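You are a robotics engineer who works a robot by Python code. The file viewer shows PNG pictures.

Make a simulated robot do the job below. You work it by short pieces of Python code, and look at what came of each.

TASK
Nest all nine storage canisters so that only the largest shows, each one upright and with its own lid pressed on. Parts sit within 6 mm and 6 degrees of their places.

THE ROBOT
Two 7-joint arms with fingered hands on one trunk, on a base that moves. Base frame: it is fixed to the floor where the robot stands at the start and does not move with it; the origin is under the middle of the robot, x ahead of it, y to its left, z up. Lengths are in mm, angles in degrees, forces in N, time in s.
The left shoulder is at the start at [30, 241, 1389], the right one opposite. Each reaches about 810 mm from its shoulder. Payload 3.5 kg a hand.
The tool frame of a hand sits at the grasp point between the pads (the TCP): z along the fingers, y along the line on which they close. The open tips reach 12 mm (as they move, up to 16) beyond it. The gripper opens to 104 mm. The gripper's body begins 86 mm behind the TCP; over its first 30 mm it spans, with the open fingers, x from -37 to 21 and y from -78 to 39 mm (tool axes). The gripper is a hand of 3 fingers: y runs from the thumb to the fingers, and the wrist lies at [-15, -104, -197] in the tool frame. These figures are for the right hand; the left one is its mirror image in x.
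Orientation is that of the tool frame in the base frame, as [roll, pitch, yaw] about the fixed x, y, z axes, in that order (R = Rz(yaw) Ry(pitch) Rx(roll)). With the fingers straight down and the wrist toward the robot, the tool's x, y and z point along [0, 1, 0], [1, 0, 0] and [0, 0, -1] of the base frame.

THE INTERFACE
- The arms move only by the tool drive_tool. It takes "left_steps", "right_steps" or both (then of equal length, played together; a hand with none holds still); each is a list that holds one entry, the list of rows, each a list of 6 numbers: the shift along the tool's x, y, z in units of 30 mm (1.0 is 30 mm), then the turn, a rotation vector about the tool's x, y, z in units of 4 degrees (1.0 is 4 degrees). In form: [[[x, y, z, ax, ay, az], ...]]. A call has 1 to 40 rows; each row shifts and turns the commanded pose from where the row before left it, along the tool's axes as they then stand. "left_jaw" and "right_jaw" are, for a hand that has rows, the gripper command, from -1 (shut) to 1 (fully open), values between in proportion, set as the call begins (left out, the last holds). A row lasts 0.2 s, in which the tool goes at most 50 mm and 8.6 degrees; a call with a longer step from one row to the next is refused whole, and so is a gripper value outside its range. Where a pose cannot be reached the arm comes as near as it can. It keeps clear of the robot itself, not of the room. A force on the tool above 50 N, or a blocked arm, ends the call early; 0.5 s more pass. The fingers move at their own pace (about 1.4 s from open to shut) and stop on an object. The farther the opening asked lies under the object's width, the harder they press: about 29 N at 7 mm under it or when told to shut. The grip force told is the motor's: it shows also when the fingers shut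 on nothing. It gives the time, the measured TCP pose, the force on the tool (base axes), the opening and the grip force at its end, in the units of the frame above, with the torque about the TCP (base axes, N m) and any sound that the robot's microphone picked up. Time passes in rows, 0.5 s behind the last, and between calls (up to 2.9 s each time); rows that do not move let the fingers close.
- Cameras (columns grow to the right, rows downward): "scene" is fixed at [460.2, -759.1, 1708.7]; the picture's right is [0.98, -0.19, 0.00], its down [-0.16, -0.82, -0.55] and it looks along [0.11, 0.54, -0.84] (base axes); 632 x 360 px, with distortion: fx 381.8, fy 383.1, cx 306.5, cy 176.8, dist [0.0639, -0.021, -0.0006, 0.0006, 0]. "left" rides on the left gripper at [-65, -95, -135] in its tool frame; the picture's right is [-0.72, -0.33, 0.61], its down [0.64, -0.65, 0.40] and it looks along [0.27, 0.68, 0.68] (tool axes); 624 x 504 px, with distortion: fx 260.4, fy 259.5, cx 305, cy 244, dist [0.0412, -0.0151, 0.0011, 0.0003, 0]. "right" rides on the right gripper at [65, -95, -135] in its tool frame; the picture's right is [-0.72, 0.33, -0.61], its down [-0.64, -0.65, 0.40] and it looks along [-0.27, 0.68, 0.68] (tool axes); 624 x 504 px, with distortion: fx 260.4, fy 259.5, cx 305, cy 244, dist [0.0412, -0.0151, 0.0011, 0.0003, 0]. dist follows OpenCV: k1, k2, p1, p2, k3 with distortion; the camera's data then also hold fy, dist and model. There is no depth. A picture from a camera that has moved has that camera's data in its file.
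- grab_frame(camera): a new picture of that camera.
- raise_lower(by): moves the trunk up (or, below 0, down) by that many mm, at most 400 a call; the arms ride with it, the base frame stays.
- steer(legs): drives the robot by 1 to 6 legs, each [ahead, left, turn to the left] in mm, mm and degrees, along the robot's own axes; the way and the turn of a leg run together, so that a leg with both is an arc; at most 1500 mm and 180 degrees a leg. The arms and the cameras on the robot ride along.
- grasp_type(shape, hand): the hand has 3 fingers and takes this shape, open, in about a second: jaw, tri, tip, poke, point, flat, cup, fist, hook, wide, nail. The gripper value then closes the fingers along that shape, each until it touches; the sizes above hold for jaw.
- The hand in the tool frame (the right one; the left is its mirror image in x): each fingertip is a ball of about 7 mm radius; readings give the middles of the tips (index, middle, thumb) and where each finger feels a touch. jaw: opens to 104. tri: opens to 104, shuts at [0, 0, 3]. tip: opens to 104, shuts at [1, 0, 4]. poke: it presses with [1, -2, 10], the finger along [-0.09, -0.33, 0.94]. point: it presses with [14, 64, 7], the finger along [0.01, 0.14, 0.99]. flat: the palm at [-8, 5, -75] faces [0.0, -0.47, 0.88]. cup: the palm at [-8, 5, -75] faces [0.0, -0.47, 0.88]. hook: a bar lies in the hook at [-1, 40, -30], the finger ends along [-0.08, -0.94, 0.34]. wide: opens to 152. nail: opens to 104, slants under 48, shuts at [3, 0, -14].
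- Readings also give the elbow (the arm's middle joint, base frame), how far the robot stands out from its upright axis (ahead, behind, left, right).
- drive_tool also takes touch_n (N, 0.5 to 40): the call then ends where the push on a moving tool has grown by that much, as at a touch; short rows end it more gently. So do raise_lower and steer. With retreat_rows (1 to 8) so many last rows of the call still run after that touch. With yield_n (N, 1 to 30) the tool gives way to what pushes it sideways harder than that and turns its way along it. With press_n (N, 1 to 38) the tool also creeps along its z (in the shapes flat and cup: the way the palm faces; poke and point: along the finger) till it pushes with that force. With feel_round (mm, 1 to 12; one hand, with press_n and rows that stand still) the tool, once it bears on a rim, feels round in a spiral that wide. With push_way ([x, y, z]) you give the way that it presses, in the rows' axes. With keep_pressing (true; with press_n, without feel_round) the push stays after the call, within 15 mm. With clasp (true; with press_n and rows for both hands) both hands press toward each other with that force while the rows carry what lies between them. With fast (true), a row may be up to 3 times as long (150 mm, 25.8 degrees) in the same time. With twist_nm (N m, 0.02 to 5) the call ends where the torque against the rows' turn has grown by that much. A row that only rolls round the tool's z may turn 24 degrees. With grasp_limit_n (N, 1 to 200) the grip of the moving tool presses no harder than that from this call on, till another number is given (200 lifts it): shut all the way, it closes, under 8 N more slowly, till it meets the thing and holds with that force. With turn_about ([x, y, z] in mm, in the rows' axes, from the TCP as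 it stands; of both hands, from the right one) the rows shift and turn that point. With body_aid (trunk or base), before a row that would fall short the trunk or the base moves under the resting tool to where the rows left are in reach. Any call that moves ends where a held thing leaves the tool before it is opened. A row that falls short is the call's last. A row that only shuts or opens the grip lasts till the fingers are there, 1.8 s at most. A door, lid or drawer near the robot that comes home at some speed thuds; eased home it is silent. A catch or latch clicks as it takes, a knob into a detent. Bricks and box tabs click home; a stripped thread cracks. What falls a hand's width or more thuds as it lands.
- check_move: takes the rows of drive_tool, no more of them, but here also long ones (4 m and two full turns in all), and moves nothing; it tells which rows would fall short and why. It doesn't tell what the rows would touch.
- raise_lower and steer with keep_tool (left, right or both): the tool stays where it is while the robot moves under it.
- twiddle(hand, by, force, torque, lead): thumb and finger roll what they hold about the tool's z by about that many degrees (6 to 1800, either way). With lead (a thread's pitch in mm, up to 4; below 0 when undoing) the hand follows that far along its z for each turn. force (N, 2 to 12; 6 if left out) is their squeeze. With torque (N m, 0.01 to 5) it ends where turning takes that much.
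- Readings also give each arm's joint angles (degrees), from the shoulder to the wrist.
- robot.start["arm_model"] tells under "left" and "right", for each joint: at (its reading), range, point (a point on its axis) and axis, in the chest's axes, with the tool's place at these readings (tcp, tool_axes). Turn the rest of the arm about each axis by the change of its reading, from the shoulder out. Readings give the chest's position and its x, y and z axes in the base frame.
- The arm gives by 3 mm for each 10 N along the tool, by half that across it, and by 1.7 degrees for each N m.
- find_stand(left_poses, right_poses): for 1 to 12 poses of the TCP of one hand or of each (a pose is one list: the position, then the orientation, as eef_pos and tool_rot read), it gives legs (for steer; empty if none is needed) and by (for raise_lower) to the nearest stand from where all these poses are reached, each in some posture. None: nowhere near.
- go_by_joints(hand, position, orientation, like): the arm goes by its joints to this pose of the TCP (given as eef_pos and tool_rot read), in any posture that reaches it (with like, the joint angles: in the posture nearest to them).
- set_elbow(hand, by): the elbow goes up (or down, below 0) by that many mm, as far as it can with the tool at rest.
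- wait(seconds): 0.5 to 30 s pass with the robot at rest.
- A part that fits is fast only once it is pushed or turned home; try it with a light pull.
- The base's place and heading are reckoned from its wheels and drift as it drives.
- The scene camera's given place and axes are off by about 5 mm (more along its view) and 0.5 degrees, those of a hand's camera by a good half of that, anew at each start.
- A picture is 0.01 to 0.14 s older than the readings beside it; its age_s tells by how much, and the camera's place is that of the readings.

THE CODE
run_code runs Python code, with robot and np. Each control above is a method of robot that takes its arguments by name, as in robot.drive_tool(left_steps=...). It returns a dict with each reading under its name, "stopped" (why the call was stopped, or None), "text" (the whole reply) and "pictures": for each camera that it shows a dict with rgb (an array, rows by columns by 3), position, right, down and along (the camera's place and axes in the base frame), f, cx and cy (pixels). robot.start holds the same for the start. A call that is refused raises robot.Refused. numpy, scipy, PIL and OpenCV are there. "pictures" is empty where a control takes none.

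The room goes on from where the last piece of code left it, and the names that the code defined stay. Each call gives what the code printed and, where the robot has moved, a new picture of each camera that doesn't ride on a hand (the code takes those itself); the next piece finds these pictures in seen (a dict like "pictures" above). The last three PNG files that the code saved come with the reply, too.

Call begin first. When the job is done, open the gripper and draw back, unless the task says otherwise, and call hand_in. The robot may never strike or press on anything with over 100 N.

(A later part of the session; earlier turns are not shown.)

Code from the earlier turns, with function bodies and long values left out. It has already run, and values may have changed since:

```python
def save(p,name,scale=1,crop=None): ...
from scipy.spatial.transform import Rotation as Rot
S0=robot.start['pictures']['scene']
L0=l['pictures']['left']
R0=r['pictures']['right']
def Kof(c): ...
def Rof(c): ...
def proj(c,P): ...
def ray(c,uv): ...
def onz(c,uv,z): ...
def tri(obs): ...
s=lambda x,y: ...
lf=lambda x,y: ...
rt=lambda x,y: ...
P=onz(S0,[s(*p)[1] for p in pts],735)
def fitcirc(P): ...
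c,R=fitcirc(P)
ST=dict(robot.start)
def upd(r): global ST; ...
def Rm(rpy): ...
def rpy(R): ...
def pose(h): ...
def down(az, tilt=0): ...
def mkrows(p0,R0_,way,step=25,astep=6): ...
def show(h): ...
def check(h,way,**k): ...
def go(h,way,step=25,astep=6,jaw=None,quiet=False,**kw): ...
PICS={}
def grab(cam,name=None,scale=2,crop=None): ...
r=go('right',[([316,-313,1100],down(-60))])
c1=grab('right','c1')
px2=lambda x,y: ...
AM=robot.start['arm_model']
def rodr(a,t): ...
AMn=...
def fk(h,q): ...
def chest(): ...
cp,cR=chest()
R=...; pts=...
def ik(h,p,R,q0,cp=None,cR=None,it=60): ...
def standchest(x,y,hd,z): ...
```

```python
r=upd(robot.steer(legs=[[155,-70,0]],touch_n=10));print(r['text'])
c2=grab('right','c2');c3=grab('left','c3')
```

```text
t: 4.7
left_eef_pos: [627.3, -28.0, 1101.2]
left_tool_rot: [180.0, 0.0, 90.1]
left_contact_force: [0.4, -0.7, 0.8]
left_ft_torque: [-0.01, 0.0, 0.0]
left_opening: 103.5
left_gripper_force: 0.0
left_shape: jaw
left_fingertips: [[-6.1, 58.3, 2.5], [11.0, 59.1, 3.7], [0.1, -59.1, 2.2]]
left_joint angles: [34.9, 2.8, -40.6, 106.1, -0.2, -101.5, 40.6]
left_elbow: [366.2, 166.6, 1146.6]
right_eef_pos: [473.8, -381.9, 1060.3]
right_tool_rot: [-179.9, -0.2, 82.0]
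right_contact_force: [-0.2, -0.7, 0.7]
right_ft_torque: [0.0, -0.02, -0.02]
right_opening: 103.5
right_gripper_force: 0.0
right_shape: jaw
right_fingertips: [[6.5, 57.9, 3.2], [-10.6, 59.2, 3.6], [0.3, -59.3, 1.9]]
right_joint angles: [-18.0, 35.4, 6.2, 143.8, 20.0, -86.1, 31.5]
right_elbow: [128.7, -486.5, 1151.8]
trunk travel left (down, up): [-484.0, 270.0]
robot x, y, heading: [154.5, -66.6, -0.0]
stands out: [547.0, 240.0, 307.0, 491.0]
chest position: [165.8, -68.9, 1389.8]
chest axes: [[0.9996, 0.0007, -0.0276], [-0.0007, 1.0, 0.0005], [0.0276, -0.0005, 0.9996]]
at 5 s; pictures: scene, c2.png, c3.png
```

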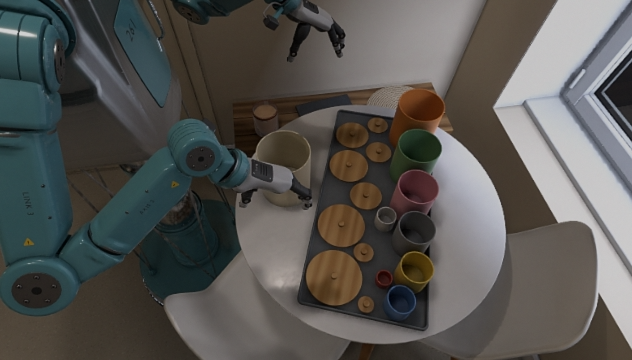

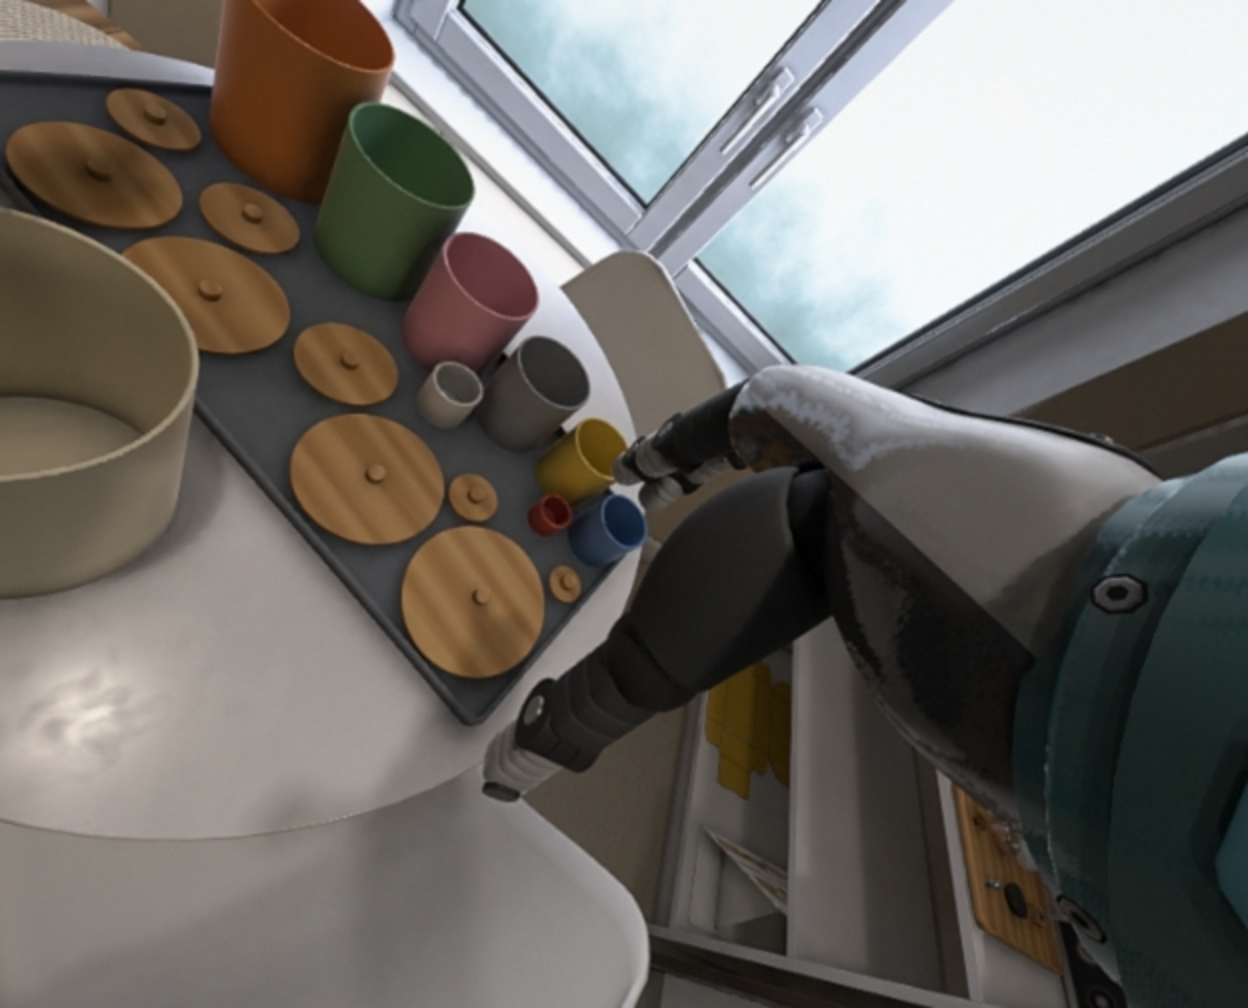

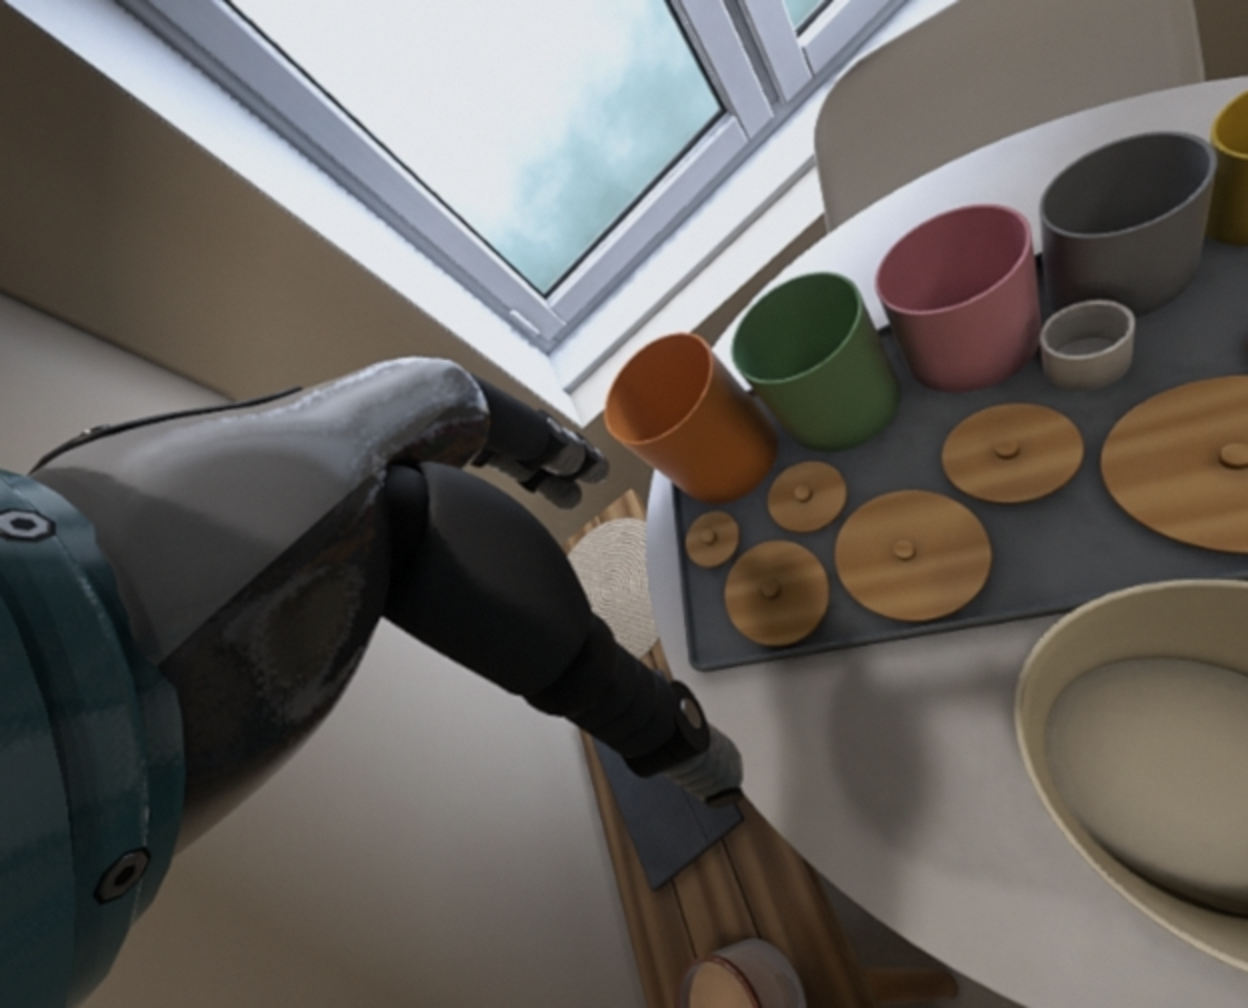

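```python
T={'lid9':(655,-538,750),'red':(703,-487,785),'blue':(735,-548,815),'yellow':(782,-480,830),'gray':(814,-394,850),'pink':(850,-293,865),'green':(892,-178,880),'orange':(937,-52,900),'lg':(768,-323,800),'a':(595,-446,750),'b':(649,-310,750),'c':(720,-121,750),'d':(760,-7,750),'g':(852,18,750),'beige':(515,-150,915),'beigeUp':(515,-150,1080),'orangeUp':(937,-52,1080)}
qseed=[20,40,10,90,20,-60,10]
for hd,z in[(35,1100),(40,1150),(0,1150),(-15,1200)]:
    cp,cR=standchest(154.5,-66.6,hd,z);sh=cp+cR@np.array([20,-240.5,0]);print('hd',hd,'z',z,sh)
    for k,p in T.items():
        az=np.degrees(np.arctan2(p[1]-sh[1],p[0]-sh[0]))
        q,e,el=ik('right',p,down(az+15),qseed,cp,cR);print('  ',k,round(az+15),q,round(e,1),el)
```

```text
hd 35 z 1100 [ 318.7 -245.3 1099.5]
   lid9 -26 [-31.3  23.9  66.7 109.3  32.2 -74.7  16.1] 0.0 [ 292.8 -442.3  870.6]
   red -17 [-26.2  31.8  61.5 110.6  34.2 -80.5  15.7] 0.1 [ 339.6 -451.1  878. ]
   blue -21 [-22.   40.7  66.5  96.7  35.9 -81.5  10.7] 0.0 [ 382.3 -465.1  900.8]
   yellow -12 [-13.9  45.9  55.3  96.2  37.  -82.9  11.1] 0.0 [ 423.3 -456.7  909.2]
   gray -2 [ -2.9  49.6  41.5  97.7  38.3 -85.7  12.1] 0.0 [ 463.4 -439.3  917.2]
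   pink 10 [ 16.2  50.3  21.3  93.4  38.3 -86.6  10.3] 0.2 [ 515.2 -399.3  927.8]
   green 22 [ 40.9  43.8   0.4  79.7  35.9 -84.9   3.9] 0.2 [ 569.7 -324.6  949.5]
   orange 32 [ 66.8  29.7 -13.6  48.6  31.9 -76.   -7.8] 0.0 [ 608.  -218.1 1013.6]
   lg 5 [-10.   41.3  36.1 111.2  35.5 -82.6  16.3] 0.0 [ 423.3 -430.5  883.7]
   a -21 [-20.5   2.9  68.4 131.6  23.4 -86.    3.4] 0.2 [ 258.6 -338.5  817.4]
   b 4 [-29.7  57.9  30.4  90.   76.5 -63.8   7.6] 122.1 [ 424.1 -492.9  960.1]
   c 32 [  2.8  33.9   5.2 115.3  29.2 -78.7  12.5] 0.0 [ 444.2 -365.3  851.1]
   d 43 [ 25.2  27.8 -11.4  95.1  29.3 -75.5   4.9] 0.0 [ 506.2 -279.4  863.8]
   g 41 [ 43.8  23.9 -15.5  64.2  31.1 -65.6  -4. ] 0.0 [ 555.1 -220.3  911.6]
   beige 41 [ 124.2   65.  -131.8   90.   129.2  -75.     0.2] 218.3 [ 580.1 -385.8 1160.4]
   beigeUp 41 [ 149.6   56.8 -114.4   90.   126.6 -103.7   25.9] 174.6 [ 544.5 -377.7 1252.1]
   orangeUp 32 [100.6  26.6 -29.7  22.6  37.2 -82.  -11.9] 0.1 [ 609.  -191.3 1167.6]
hd 40 z 1150 [ 333.6 -230.3 1149.5]
   lid9 -29 [-20.7  13.4  76.1 103.5  24.6 -72.    2.8] 0.2 [ 317.4 -370.5  881.3]
   red -20 [-31.   24.6  63.8 106.7  31.8 -71.5  16.1] 0.0 [ 329.1 -428.8  920.5]
   blue -23 [-27.2  33.6  70.4  93.7  34.3 -73.5  10.5] 0.0 [ 374.7 -443.   937.6]
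   yellow -14 [-22.1  39.2  61.1  94.6  35.4 -75.4  11.4] 0.0 [ 411.4 -439.2  944.1]
   gray -4 [-14.4  43.5  50.   97.8  36.3 -78.8  12.4] 0.0 [ 447.9 -426.1  948.4]
   pink 8 [  0.4  47.8  32.5  95.2  37.2 -79.9  11.7] 0.2 [ 499.5 -396.4  957.9]
   green 20 [ 25.6  46.3  10.1  83.5  36.1 -79.4   6.1] 0.0 [ 559.7 -329.9  974. ]
   orange 31 [ 54.1  36.1  -8.5  57.5  33.3 -73.8  -4.7] 0.0 [ 608.6 -227.3 1022.2]
   lg 3 [-19.5  35.   42.  109.7  32.3 -74.6  16.5] 0.1 [ 405.  -416.6  921.4]
   a -25 [-22.5  -4.4  71.8 125.3  21.2 -74.7   2.9] 0.1 [ 248.  -307.2  869.1]
   b 1 [-36.4  16.6  40.4 127.7  22.5 -67.3  21.6] 0.0 [ 280.2 -411.   912.1]
   c 31 [ -8.   31.8  10.9 113.2  26.1 -69.6  13.1] 0.0 [ 427.8 -364.8  894.8]
   d 43 [ 15.5  29.1  -5.7  94.5  27.6 -68.1   5. ] 0.1 [ 496.3 -281.9  899.1]
   g 41 [ 35.3  27.3 -10.9  64.9  31.  -59.7  -3.5] 0.0 [ 552.5 -220.9  940.1]
   beige 39 [  13.4   54.6    8.    90.    90.2 -104.4   -1.2] 228.3 [ 541.5 -380.   987.6]
   beigeUp 39 [ 144.2   66.5 -116.5   90.   123.1 -104.3   23.2] 209.3 [ 579.6 -371.6 1256. ]
   orangeUp 31 [ 80.1  36.3 -14.3  50.7  31.3 -90.9  -6. ] 0.0 [ 634.6 -203.2 1127.4]
hd 0 z 1150 [ 186.5 -307.1 1149.5]
   lid9 -11 [ 16.   35.1   3.7  83.   30.6 -63.9   4.5] 0.0 [ 275.6 -482.3  918.8]
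   red -4 [ 27.4  33.1  -4.4  79.9  31.3 -68.    2.4] 0.0 [ 323.2 -469.8  933.4]
   blue -9 [ 39.4  35.8  -6.   64.2  33.8 -66.2  -2. ] 0.0 [ 360.2 -481.3  972.5]
   yellow -1 [ 49.4  28.8 -12.2  56.3  32.6 -65.8  -5.9] 0.0 [ 403.5 -447.   990.8]
   gray 7 [ 56.6  21.1 -17.5  51.4  31.9 -66.5  -7.9] 0.0 [ 435.3 -407.6 1008.6]
   pink 16 [ 69.2   8.6 -21.9  30.5  32.4 -59.8 -14.8] 0.0 [ 474.  -341.7 1060.1]
   green 25 [ 65.6  -1.8 -16.7  38.1  21.7 -57.  -13.9] 43.5 [ 469.4 -289.6 1042.3]
   orange 34 [ 54.4 -15.3  -5.8  56.8   5.4 -56.3 -18.2] 124.3 [ 435.2 -225.3  996.9]
   lg 13 [ 42.8  19.7 -19.7  69.4  30.2 -67.7  -2.9] 0.0 [ 396.3 -399.5  951.3]
   a -4 [  1.6  31.7   3.6 106.6  26.8 -69.5  10. ] 0.0 [ 215.3 -467.   893.7]
   b 15 [ 17.1  24.3 -15.1  99.3  25.9 -70.3   3.8] 0.0 [ 287.9 -424.4  889.1]
   c 34 [ 39.6   4.6 -32.6  68.7  26.8 -62.8  -6.3] 0.0 [ 391.8 -315.8  926.7]
   d 43 [ 67.1 -19.9 -44.2   6.4  50.2 -37.7 -26.8] 7.3 [ 445.6 -207.8 1027.5]
   g 41 [ 53.7  -3.2 -53.   49.5  28.2 -39.6   5.6] 102.7 [ 433.9 -267.4  979. ]
   beige 41 [ 104.2   24.7 -112.9   90.   110.9  -55.2   12.9] 121.8 [ 467.2 -410.5 1197.8]
   beigeUp 41 [  74.6   29.2  -40.8  129.7   73.2 -106.4   43. ] 0.0 [ 453.4 -438.1 1090.9]
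   orangeUp 34 [ 71.4  -0.4 -31.9  64.5  26.  -65.4   4.2] 134.7 [ 478.3 -291.5 1069.4]
hd -15 z 1200 [ 123.2 -307.2 1199.5]
   lid9 -8 [ 38.8  20.2 -15.7  52.2  31.  -50.1  -9.3] 0.0 [ 286.4 -451.4  988.7]
   red -2 [ 47.4  14.8 -20.   46.4  31.3 -52.4 -11.5] 0.1 [ 327.8 -431.9 1013.9]
   blue -6 [ 62.1  13.1 -16.   22.   32.5 -44.8 -20.4] 9.3 [ 369.2 -436.1 1078.3]
   yellow 0 [ 62.3   6.9 -16.6  25.5  28.3 -45.3 -18.5] 24.8 [ 382.1 -405.8 1076.7]
   gray 8 [ 61.1   0.5 -17.8  32.1  24.3 -48.5 -16.4] 35.7 [ 389.4 -372.4 1070.3]
   pink 16 [ 57.1  -8.  -15.4  40.7  16.3 -50.  -16. ] 63.8 [ 388.3 -327.5 1054.1]
   green 25 [ 57.5   2.5 -54.2  62.6  26.2 -46.2  14.4] 135.5 [ 376.8 -364.8 1043.9]
   orange 32 [ 70.   22.3 -80.   69.8  36.6 -44.5  37.1] 343.9 [ 372.5 -465.3 1131.1]
   lg 14 [ 67.9  -7.1 -29.3   7.2  41.8 -38.4 -27.4] 2.8 [ 402.4 -339.2 1086.1]
   a -1 [ 20.6  21.3 -16.4  83.8  25.6 -59.8  -0.7] 0.0 [ 211.2 -436.5  939.9]
   b 15 [ 30.5  10.  -29.5  73.6  25.4 -58.2  -5.9] 0.1 [ 274.2 -387.7  949.4]
   c 32 [ 59.6 -17.8 -67.9  16.3  63.6 -33.7 -20.5] 5.7 [ 390.  -234.5 1075.7]
   d 40 [ 58.3   8.3 -80.   49.1  45.9 -37.5  15.6] 271.0 [ 378.4 -391.4 1059.4]
   g 39 [ 61.1  20.8 -80.   54.8  43.4 -40.4  26. ] 449.4 [ 359.4 -454.  1079.2]
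   beige 37 [ 34.3  12.8 -47.2 120.3  32.2 -91.8  12.3] 0.0 [ 283.2 -398.2  958.7]
   beigeUp 37 [  66.3   12.7  -47.2  120.8   58.4 -103.2   31.6] 0.1 [ 380.4 -423.8 1089.7]
   orangeUp 32 [ 89.7  30.8 -79.7  64.4  63.2 -56.5  37.3] 455.4 [ 352.9 -503.1 1224.9]
at 5 s; pictures: none, as the robot has not moved
```

```python
def sgo(h,way,**kw):
    t=check(h,way)
    if 'fall short' in t:
        print('NOT MOVED:',t);return None
    return go(h,way,**kw)
r=sgo('left',[([600,200,1230],down(0,25))],step=35)
r=sgo('right',[([560,-400,1130],down(0))],step=35)
r=upd(robot.raise_lower(by=-180));print(r['text'])
c4=grab('right','c4')
```

```text
left t 6.8 pos [599.5, 198.8, 1230.0] rot [154.9, -0.1, 89.5] F [0.6, 0.3, -1.5] T [0.03, 0.0, -0.03] open 103.5 grip 0.1 elbow [280.5, 382.9, 1193.0] q [19.8, 45.6, -10.1, 142.7, 23.1, -86.0, 39.7] chest [165.1, -68.6, 1388.3] stop None
right t 8.0 pos [562.0, -398.1, 1131.6] rot [-179.6, 0.1, 90.0] F [0.7, 0.3, 0.1] T [-0.02, 0.02, -0.01] open 103.5 grip 0.1 elbow [248.8, -514.7, 1172.4] q [10.3, 42.4, 2.2, 130.2, 38.0, -94.7, 24.6] chest [165.1, -68.7, 1388.3] stop None
t: 10.7
left_eef_pos: [614.5, 200.0, 1016.0]
left_tool_rot: [159.5, -0.1, 89.6]
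left_contact_force: [0.8, 0.1, 0.2]
left_ft_torque: [-0.02, 0.01, 0.01]
left_opening: 103.5
left_gripper_force: 0.0
left_shape: jaw
left_fingertips: [[-6.1, 58.3, 2.5], [11.0, 59.1, 3.7], [0.1, -59.1, 2.2]]
left_joint angles: [18.9, 44.3, -8.3, 143.7, 22.5, -86.6, 38.3]
left_elbow: [293.3, 381.2, 1000.5]
right_eef_pos: [560.7, -398.6, 950.4]
right_tool_rot: [-179.8, 0.0, 89.9]
right_contact_force: [0.5, -1.1, -0.4]
right_ft_torque: [0.0, 0.0, -0.03]
right_opening: 103.5
right_gripper_force: 0.0
right_shape: jaw
right_fingertips: [[6.5, 57.9, 3.2], [-10.6, 59.2, 3.6], [0.3, -59.3, 1.9]]
right_joint angles: [6.3, 49.5, 6.1, 137.2, 41.5, -90.6, 30.9]
right_elbow: [249.2, -540.4, 1015.2]
trunk travel left (down, up): [-304.0, 450.0]
robot x, y, heading: [154.3, -66.5, -0.0]
stands out: [527.0, 240.0, 523.0, 549.0]
chest position: [199.3, -68.7, 1211.0]
chest axes: [[0.9924, 0.0007, -0.1231], [-0.0007, 1.0, 0.0], [0.1231, 0.0001, 0.9924]]
the left hand was carried 15.0 mm aside
at 11 s; pictures: scene, c4.png
```

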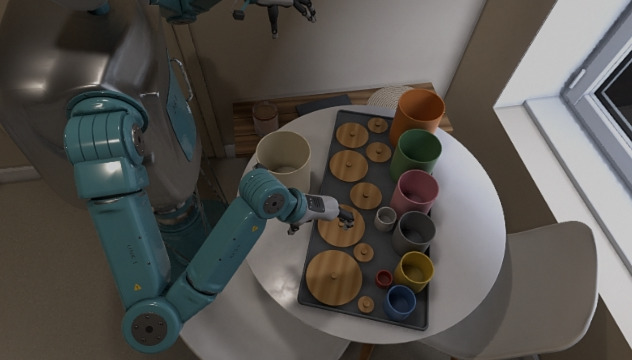

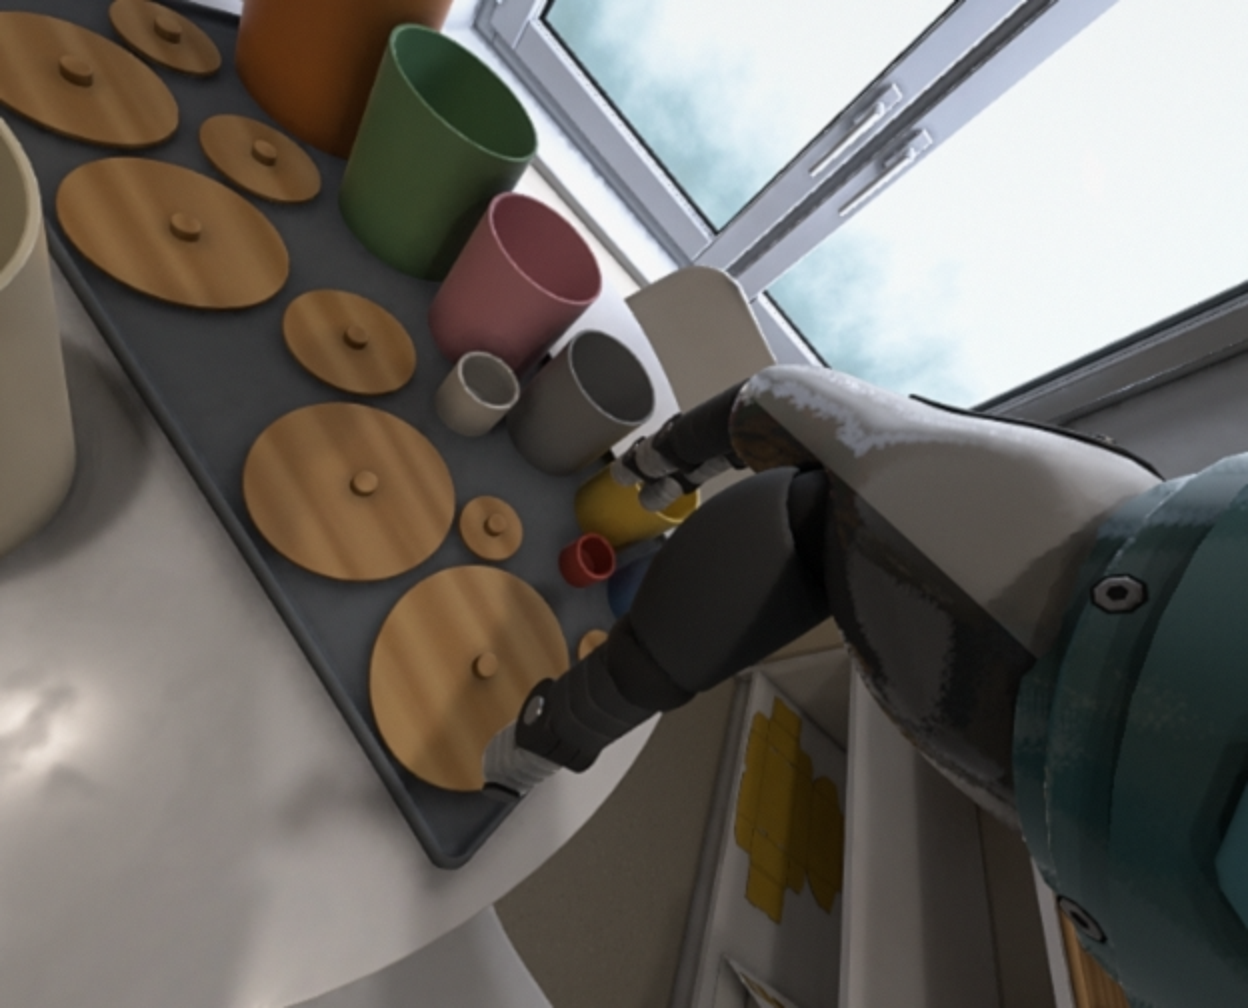

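```python
r=sgo('left',[([720,220,1150],down(0,25))],step=35)
r=upd(robot.raise_lower(by=-50));show('right');show('left');print(ST['chest axes'])
def jaw(h,v,n=1,**kw):
    r=upd(robot.drive_tool(**{h+'_steps':[[[0.]*6]*n],h+'_jaw':float(v)},**kw));return r
r=upd(robot.grasp_type(shape='nail',hand='right'));print(r['right_fingertips'],r['right_opening'],r['right_eef_pos'])
for v in(0,-0.3,-0.5,-0.7,-0.85,-1):
    r=jaw('right',v);print(v,r['right_fingertips'],r['right_opening'],r['right_gripper_force'])
    if v==-0.5: grab('right','n1')
grab('right','n2')
```

```text
left t 12.1 pos [720.7, 220.6, 1150.0] rot [155.6, 0.2, 90.1] F [1.3, -0.2, -0.4] T [-0.01, -0.02, 0.01] open 103.5 grip 0.0 elbow [418.3, 356.8, 1069.8] q [55.2, 39.1, -14.3, 120.2, 32.6, -93.2, 29.1] chest [199.6, -68.7, 1210.8] stop None
right t 13.3 pos [561.2, -399.7, 901.4] rot [-179.9, 0.0, 89.9] F [0.1, 0.2, -0.2] T [0.04, -0.03, 0.0] open 103.5 grip 0.0 elbow [245.2, -555.3, 983.0] q [3.4, 54.1, 8.4, 140.3, 43.3, -87.5, 34.8] chest [215.9, -68.3, 1161.3] stop None
left t 13.3 pos [719.6, 220.2, 1101.3] rot [155.3, 0.2, 90.2] F [-0.1, 0.6, 0.3] T [0.02, 0.01, -0.03] open 103.5 grip 0.1 elbow [422.6, 358.0, 1013.9] q [55.7, 39.1, -11.7, 124.0, 32.9, -95.7, 29.2] chest [215.9, -68.3, 1161.3] stop None
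[[0.9861, 0.0007, -0.1659], [-0.0007, 1.0, 0.0], [0.1659, 0.0001, 0.9861]]
[[0.5, 57.1, 2.1], [-8.9, -2.7, -42.7], [0.3, -59.3, 1.9]] 97.9 [560.6, -398.2, 901.4]
0 [[0.0, 32.9, -11.3], [-9.7, -4.4, -47.0], [0.8, -34.3, -10.9]] 52.9 0.3
-0.3 [[1.3, 25.0, -13.9], [-9.7, -4.4, -47.0], [1.2, -26.4, -15.0]] 36.0 0.1
-0.5 [[2.1, 19.2, -14.7], [-9.7, -4.4, -47.0], [2.2, -20.2, -14.7]] 25.4 0.0
-0.7 [[3.1, 14.7, -14.6], [-8.8, -4.8, -48.4], [2.7, -14.9, -15.1]] 15.0 0.1
-0.85 [[3.2, 11.0, -13.1], [-8.8, -4.8, -47.1], [2.0, -12.6, -14.0]] 7.7 0.1
-1 [[4.3, 4.6, -13.4], [-8.8, -4.8, -47.1], [1.9, -5.8, -14.7]] 0.0 26.0
at 22 s; pictures: scene, n1.png, n2.png
```

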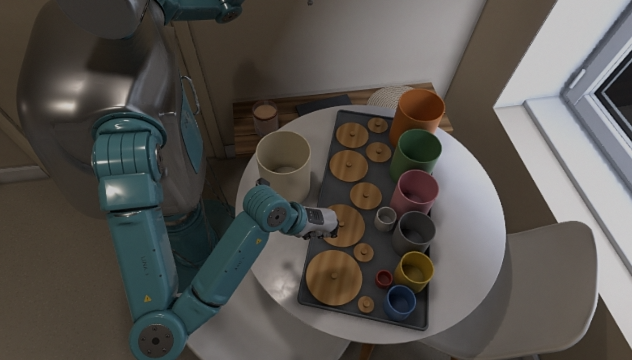

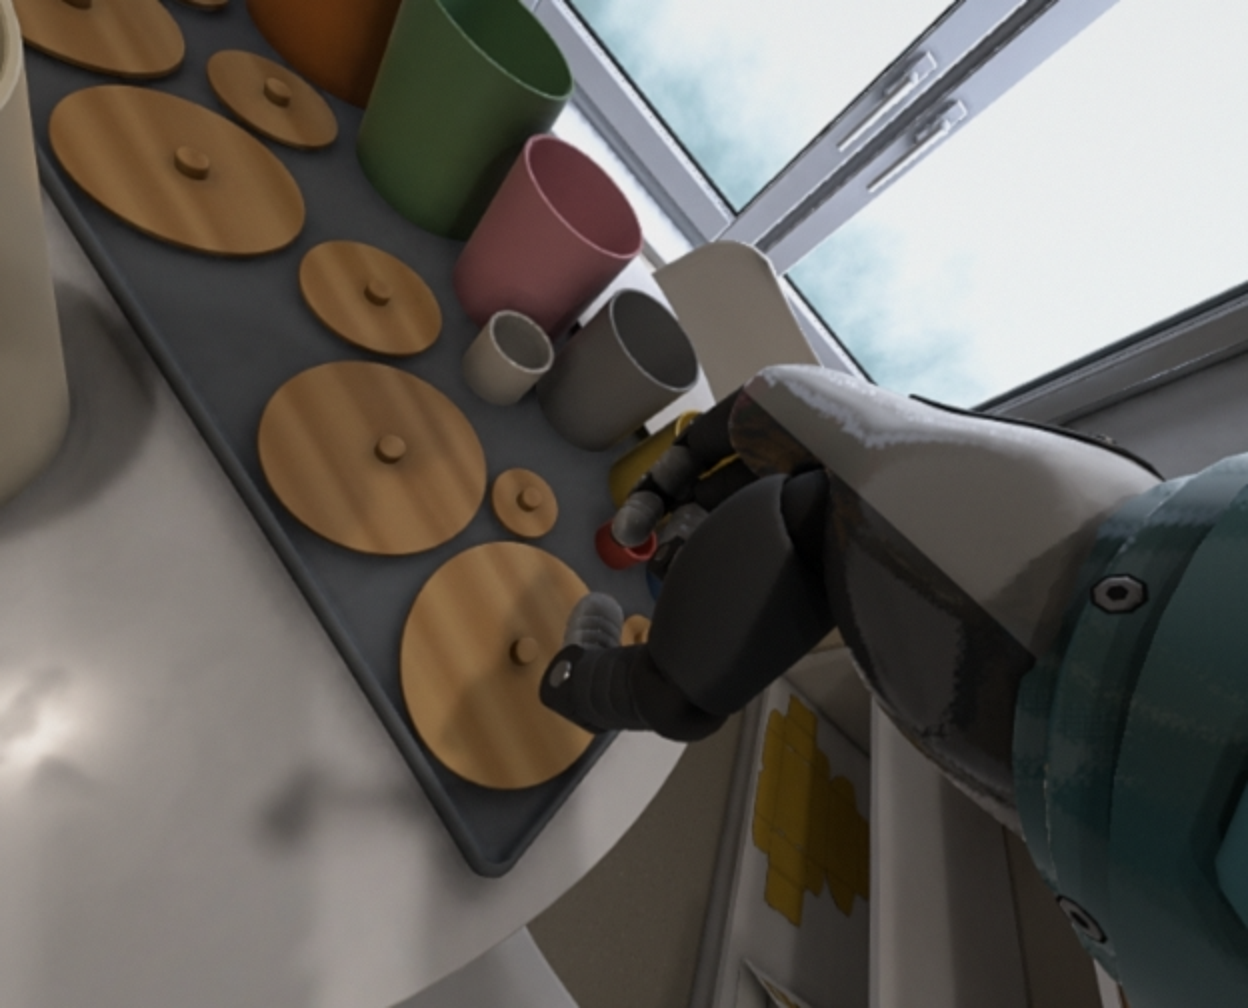

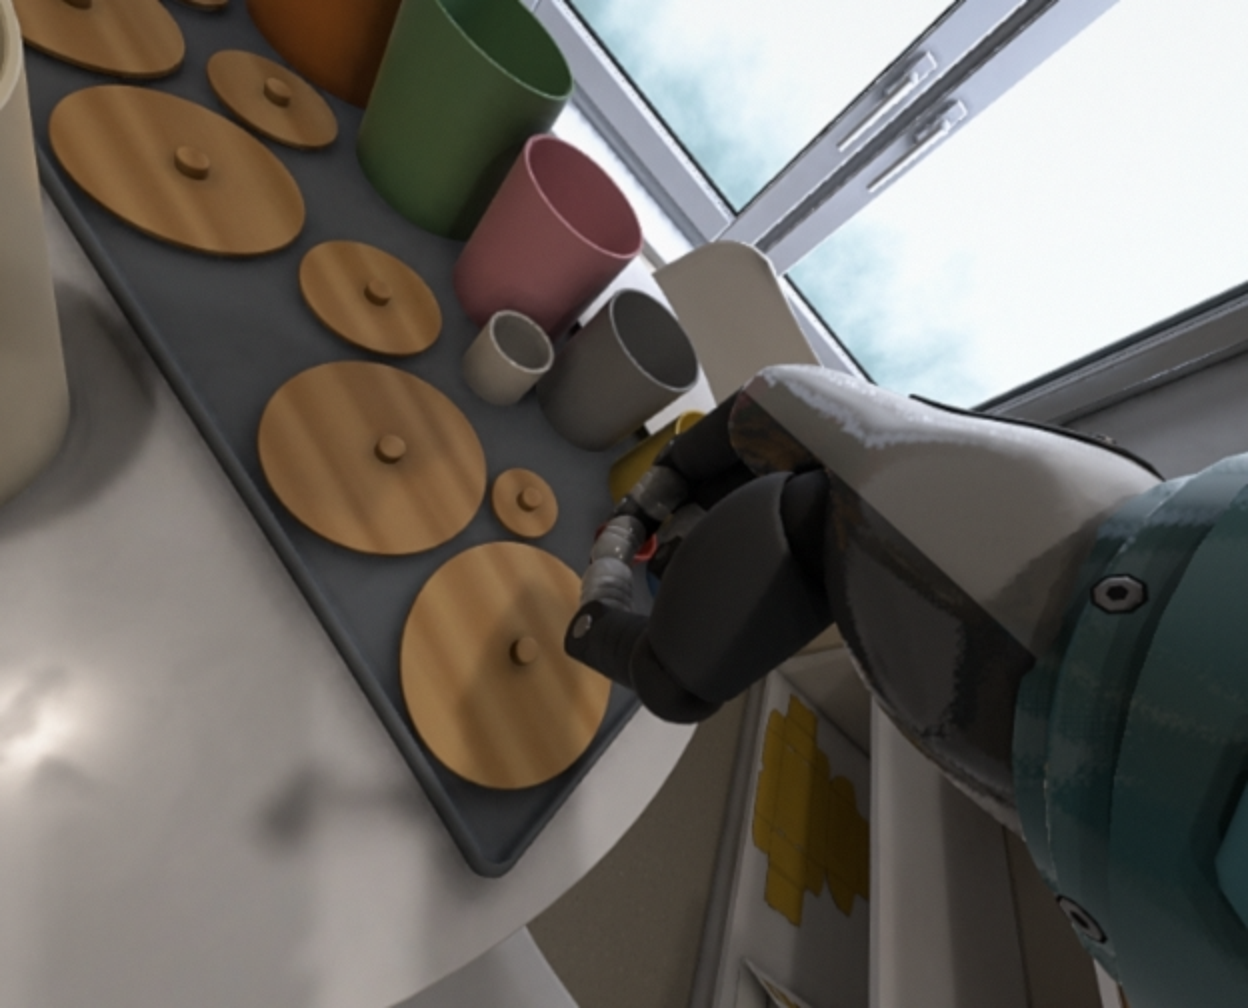

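```python
CAN={'red':[703,-487,20,775],'lg':[768,-323,27,790],'blue':[735,-548,33,806],'yellow':[782,-480,40,822],'gray':[814,-394,47,838],'pink':[850,-293,53,855],'green':[892,-178,60,872],'orange':[937,-52,67,892],'beige':[515,-150,74,905]}
HS=[((0,0,-12),10),((0,25,-35),14),((0,-30,-35),14),((0,30,-65),20),((0,-45,-70),26),((-8,0,-105),40),((-8,-45,-110),40),((-15,-70,-150),45),((-15,-104,-197),55),((65,-95,-135),28)]
def obst(P,r,skip=()):
    out=[]
    for k,(x,y,R,zt) in CAN.items():
        if k in skip: continue
        dr=np.hypot(P[0]-x,P[1]-y)-R;dz=P[2]-zt
        out.append((np.hypot(max(dr,0),max(dz,0))-r if max(dr,dz)>0 else max(dr,dz)-r,k))
    if 'table' not in skip:
        dr=np.hypot(P[0]-737,P[1]+249)-385;dz=P[2]-740;out.append((np.hypot(max(dr,0),max(dz,0))-r,'table'))
    a=np.array([186,-439,790.]);b=np.array([440,-760,790.]);t=np.clip((P-a)@(b-a)/((b-a)@(b-a)),0,1);d=P-a-t*(b-a);d[2]=max(d[2],0)
    out.append((np.linalg.norm(d)-30-r,'chair'));out.append((490-P[1]-r,'wall'))
    return min(out)
def clear(h,way,skip=()):
    p,R=pose(h);q=np.array(ST[h+'_joint angles']);cp,cR=chest();worst={'hand':(1e9,),'arm':(1e9,)};emax=0
    for p1,R1 in way:
        p1=np.array(p1,float);R1=R if R1 is None else R1;rv=Rot.from_matrix(R.T@R1).as_rotvec()
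        n=int(max(1,np.linalg.norm(p1-p)/20,np.degrees(np.linalg.norm(rv))/6))
        for i in range(1,n+1):
            pp=p+(p1-p)*i/n;RR=R@Rot.from_rotvec(rv*i/n).as_matrix()
            for c,r_ in HS:
                c=np.array(c,float)*([-1,1,1] if h=='left' else 1);worst['hand']=min(worst['hand'],obst(pp+RR@c,r_,skip))
            q,e,el=ik(h,pp,RR,q,it=15);emax=max(emax,e);pts=fk(h,q)[2]@cR.T+cp
            for t in np.linspace(0,1,5):
                worst['arm']=min(worst['arm'],obst(pts[3]+(pts[5]-pts[3])*t,58),obst(pts[3]+(pts[1]-pts[3])*t,58))
        p=p1;R=R1
    return {k:(round(float(v[0])),v[1]) for k,v in worst.items()},round(emax,1),q
def sgo(h,way,skip=(),hmin=12,amin=20,**kw):
    t=check(h,way);w,e,q=clear(h,way,skip)
    if 'fall short' in t or w['hand'][0]<hmin or w['arm'][0]<amin:
        print('NOT MOVED:',t,w,e,q);return None
    if not kw.get('quiet'):print('clear',w)
    return go(h,way,**kw)
jaw('right',-0.5)
views=[((620,-420,880),0,0),((680,-480,860),-25,0),((640,-520,820),-35,0),((660,-470,830),10,-10),((650,-380,830),30,0),((700,-330,900),20,-12)]
for i,(p,az,ti) in enumerate(views):
    r=sgo('right',[(p,down(az,ti))])
    if r is None: continue
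    upd(robot.wait(seconds=0.5));grab('right','v%d'%i)
```

```text
clear {'hand': (130, 'yellow'), 'arm': (99, 'chair')}
right t 24.0 pos [620.2, -420.9, 878.2] rot [179.8, 0.1, 90.0] F [0.4, 0.6, 0.9] T [0.02, 0.0, 0.03] open 26.4 grip 0.1 elbow [279.7, -549.8, 978.4] q [14.2, 52.7, -1.1, 125.5, 41.8, -81.4, 28.4] chest [215.7, -67.9, 1159.7] stop None
clear {'hand': (69, 'yellow'), 'arm': (90, 'chair')}
right t 26.0 pos [680.4, -478.6, 859.5] rot [-179.7, 0.1, 65.2] F [-0.1, 0.1, 0.2] T [0.0, 0.01, 0.0] open 26.4 grip 0.1 elbow [328.0, -521.2, 960.8] q [27.1, 45.4, -8.1, 108.8, 26.1, -86.8, 40.7] chest [215.7, -68.0, 1159.7] stop None
clear {'hand': (51, 'blue'), 'arm': (75, 'chair')}
right t 27.6 pos [640.2, -521.1, 821.9] rot [180.0, -0.1, 54.8] F [0.1, 0.7, -0.2] T [-0.04, -0.01, -0.03] open 26.4 grip 0.1 elbow [280.2, -527.2, 953.4] q [13.4, 46.6, -0.5, 110.9, 21.3, -83.0, 48.7] chest [215.9, -67.8, 1159.7] stop None
clear {'hand': (51, 'blue'), 'arm': (81, 'chair')}
right t 30.0 pos [660.0, -470.6, 829.6] rot [-170.2, -0.1, 100.4] F [0.6, 0.3, 0.0] T [0.0, 0.0, 0.02] open 26.4 grip 0.2 elbow [324.9, -545.8, 984.8] q [28.5, 51.9, -11.3, 98.6, 53.5, -77.9, 3.8] chest [215.8, -67.9, 1159.7] stop None
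clear {'hand': (61, 'yellow'), 'arm': (93, 'chair')}
right t 31.9 pos [649.3, -378.8, 829.1] rot [-179.6, 0.1, 120.1] F [-0.3, 0.6, -0.2] T [0.02, -0.02, 0.02] open 26.4 grip 0.0 elbow [309.9, -534.4, 968.7] q [23.0, 49.4, -12.9, 109.7, 56.9, -69.3, -6.1] chest [215.8, -68.0, 1159.7] stop None
clear {'hand': (83, 'gray'), 'arm': (103, 'chair')}
right t 33.6 pos [699.3, -330.1, 901.1] rot [-168.2, -0.1, 110.2] F [0.0, 0.2, 0.6] T [-0.02, -0.04, -0.01] open 26.4 grip 0.1 elbow [425.0, -478.3, 991.2] q [52.0, 36.7, -26.6, 99.9, 48.8, -95.2, 10.1] chest [215.7, -67.9, 1159.7] stop None
at 34 s; pictures: scene, v3.png, v4.png, v5.png
```

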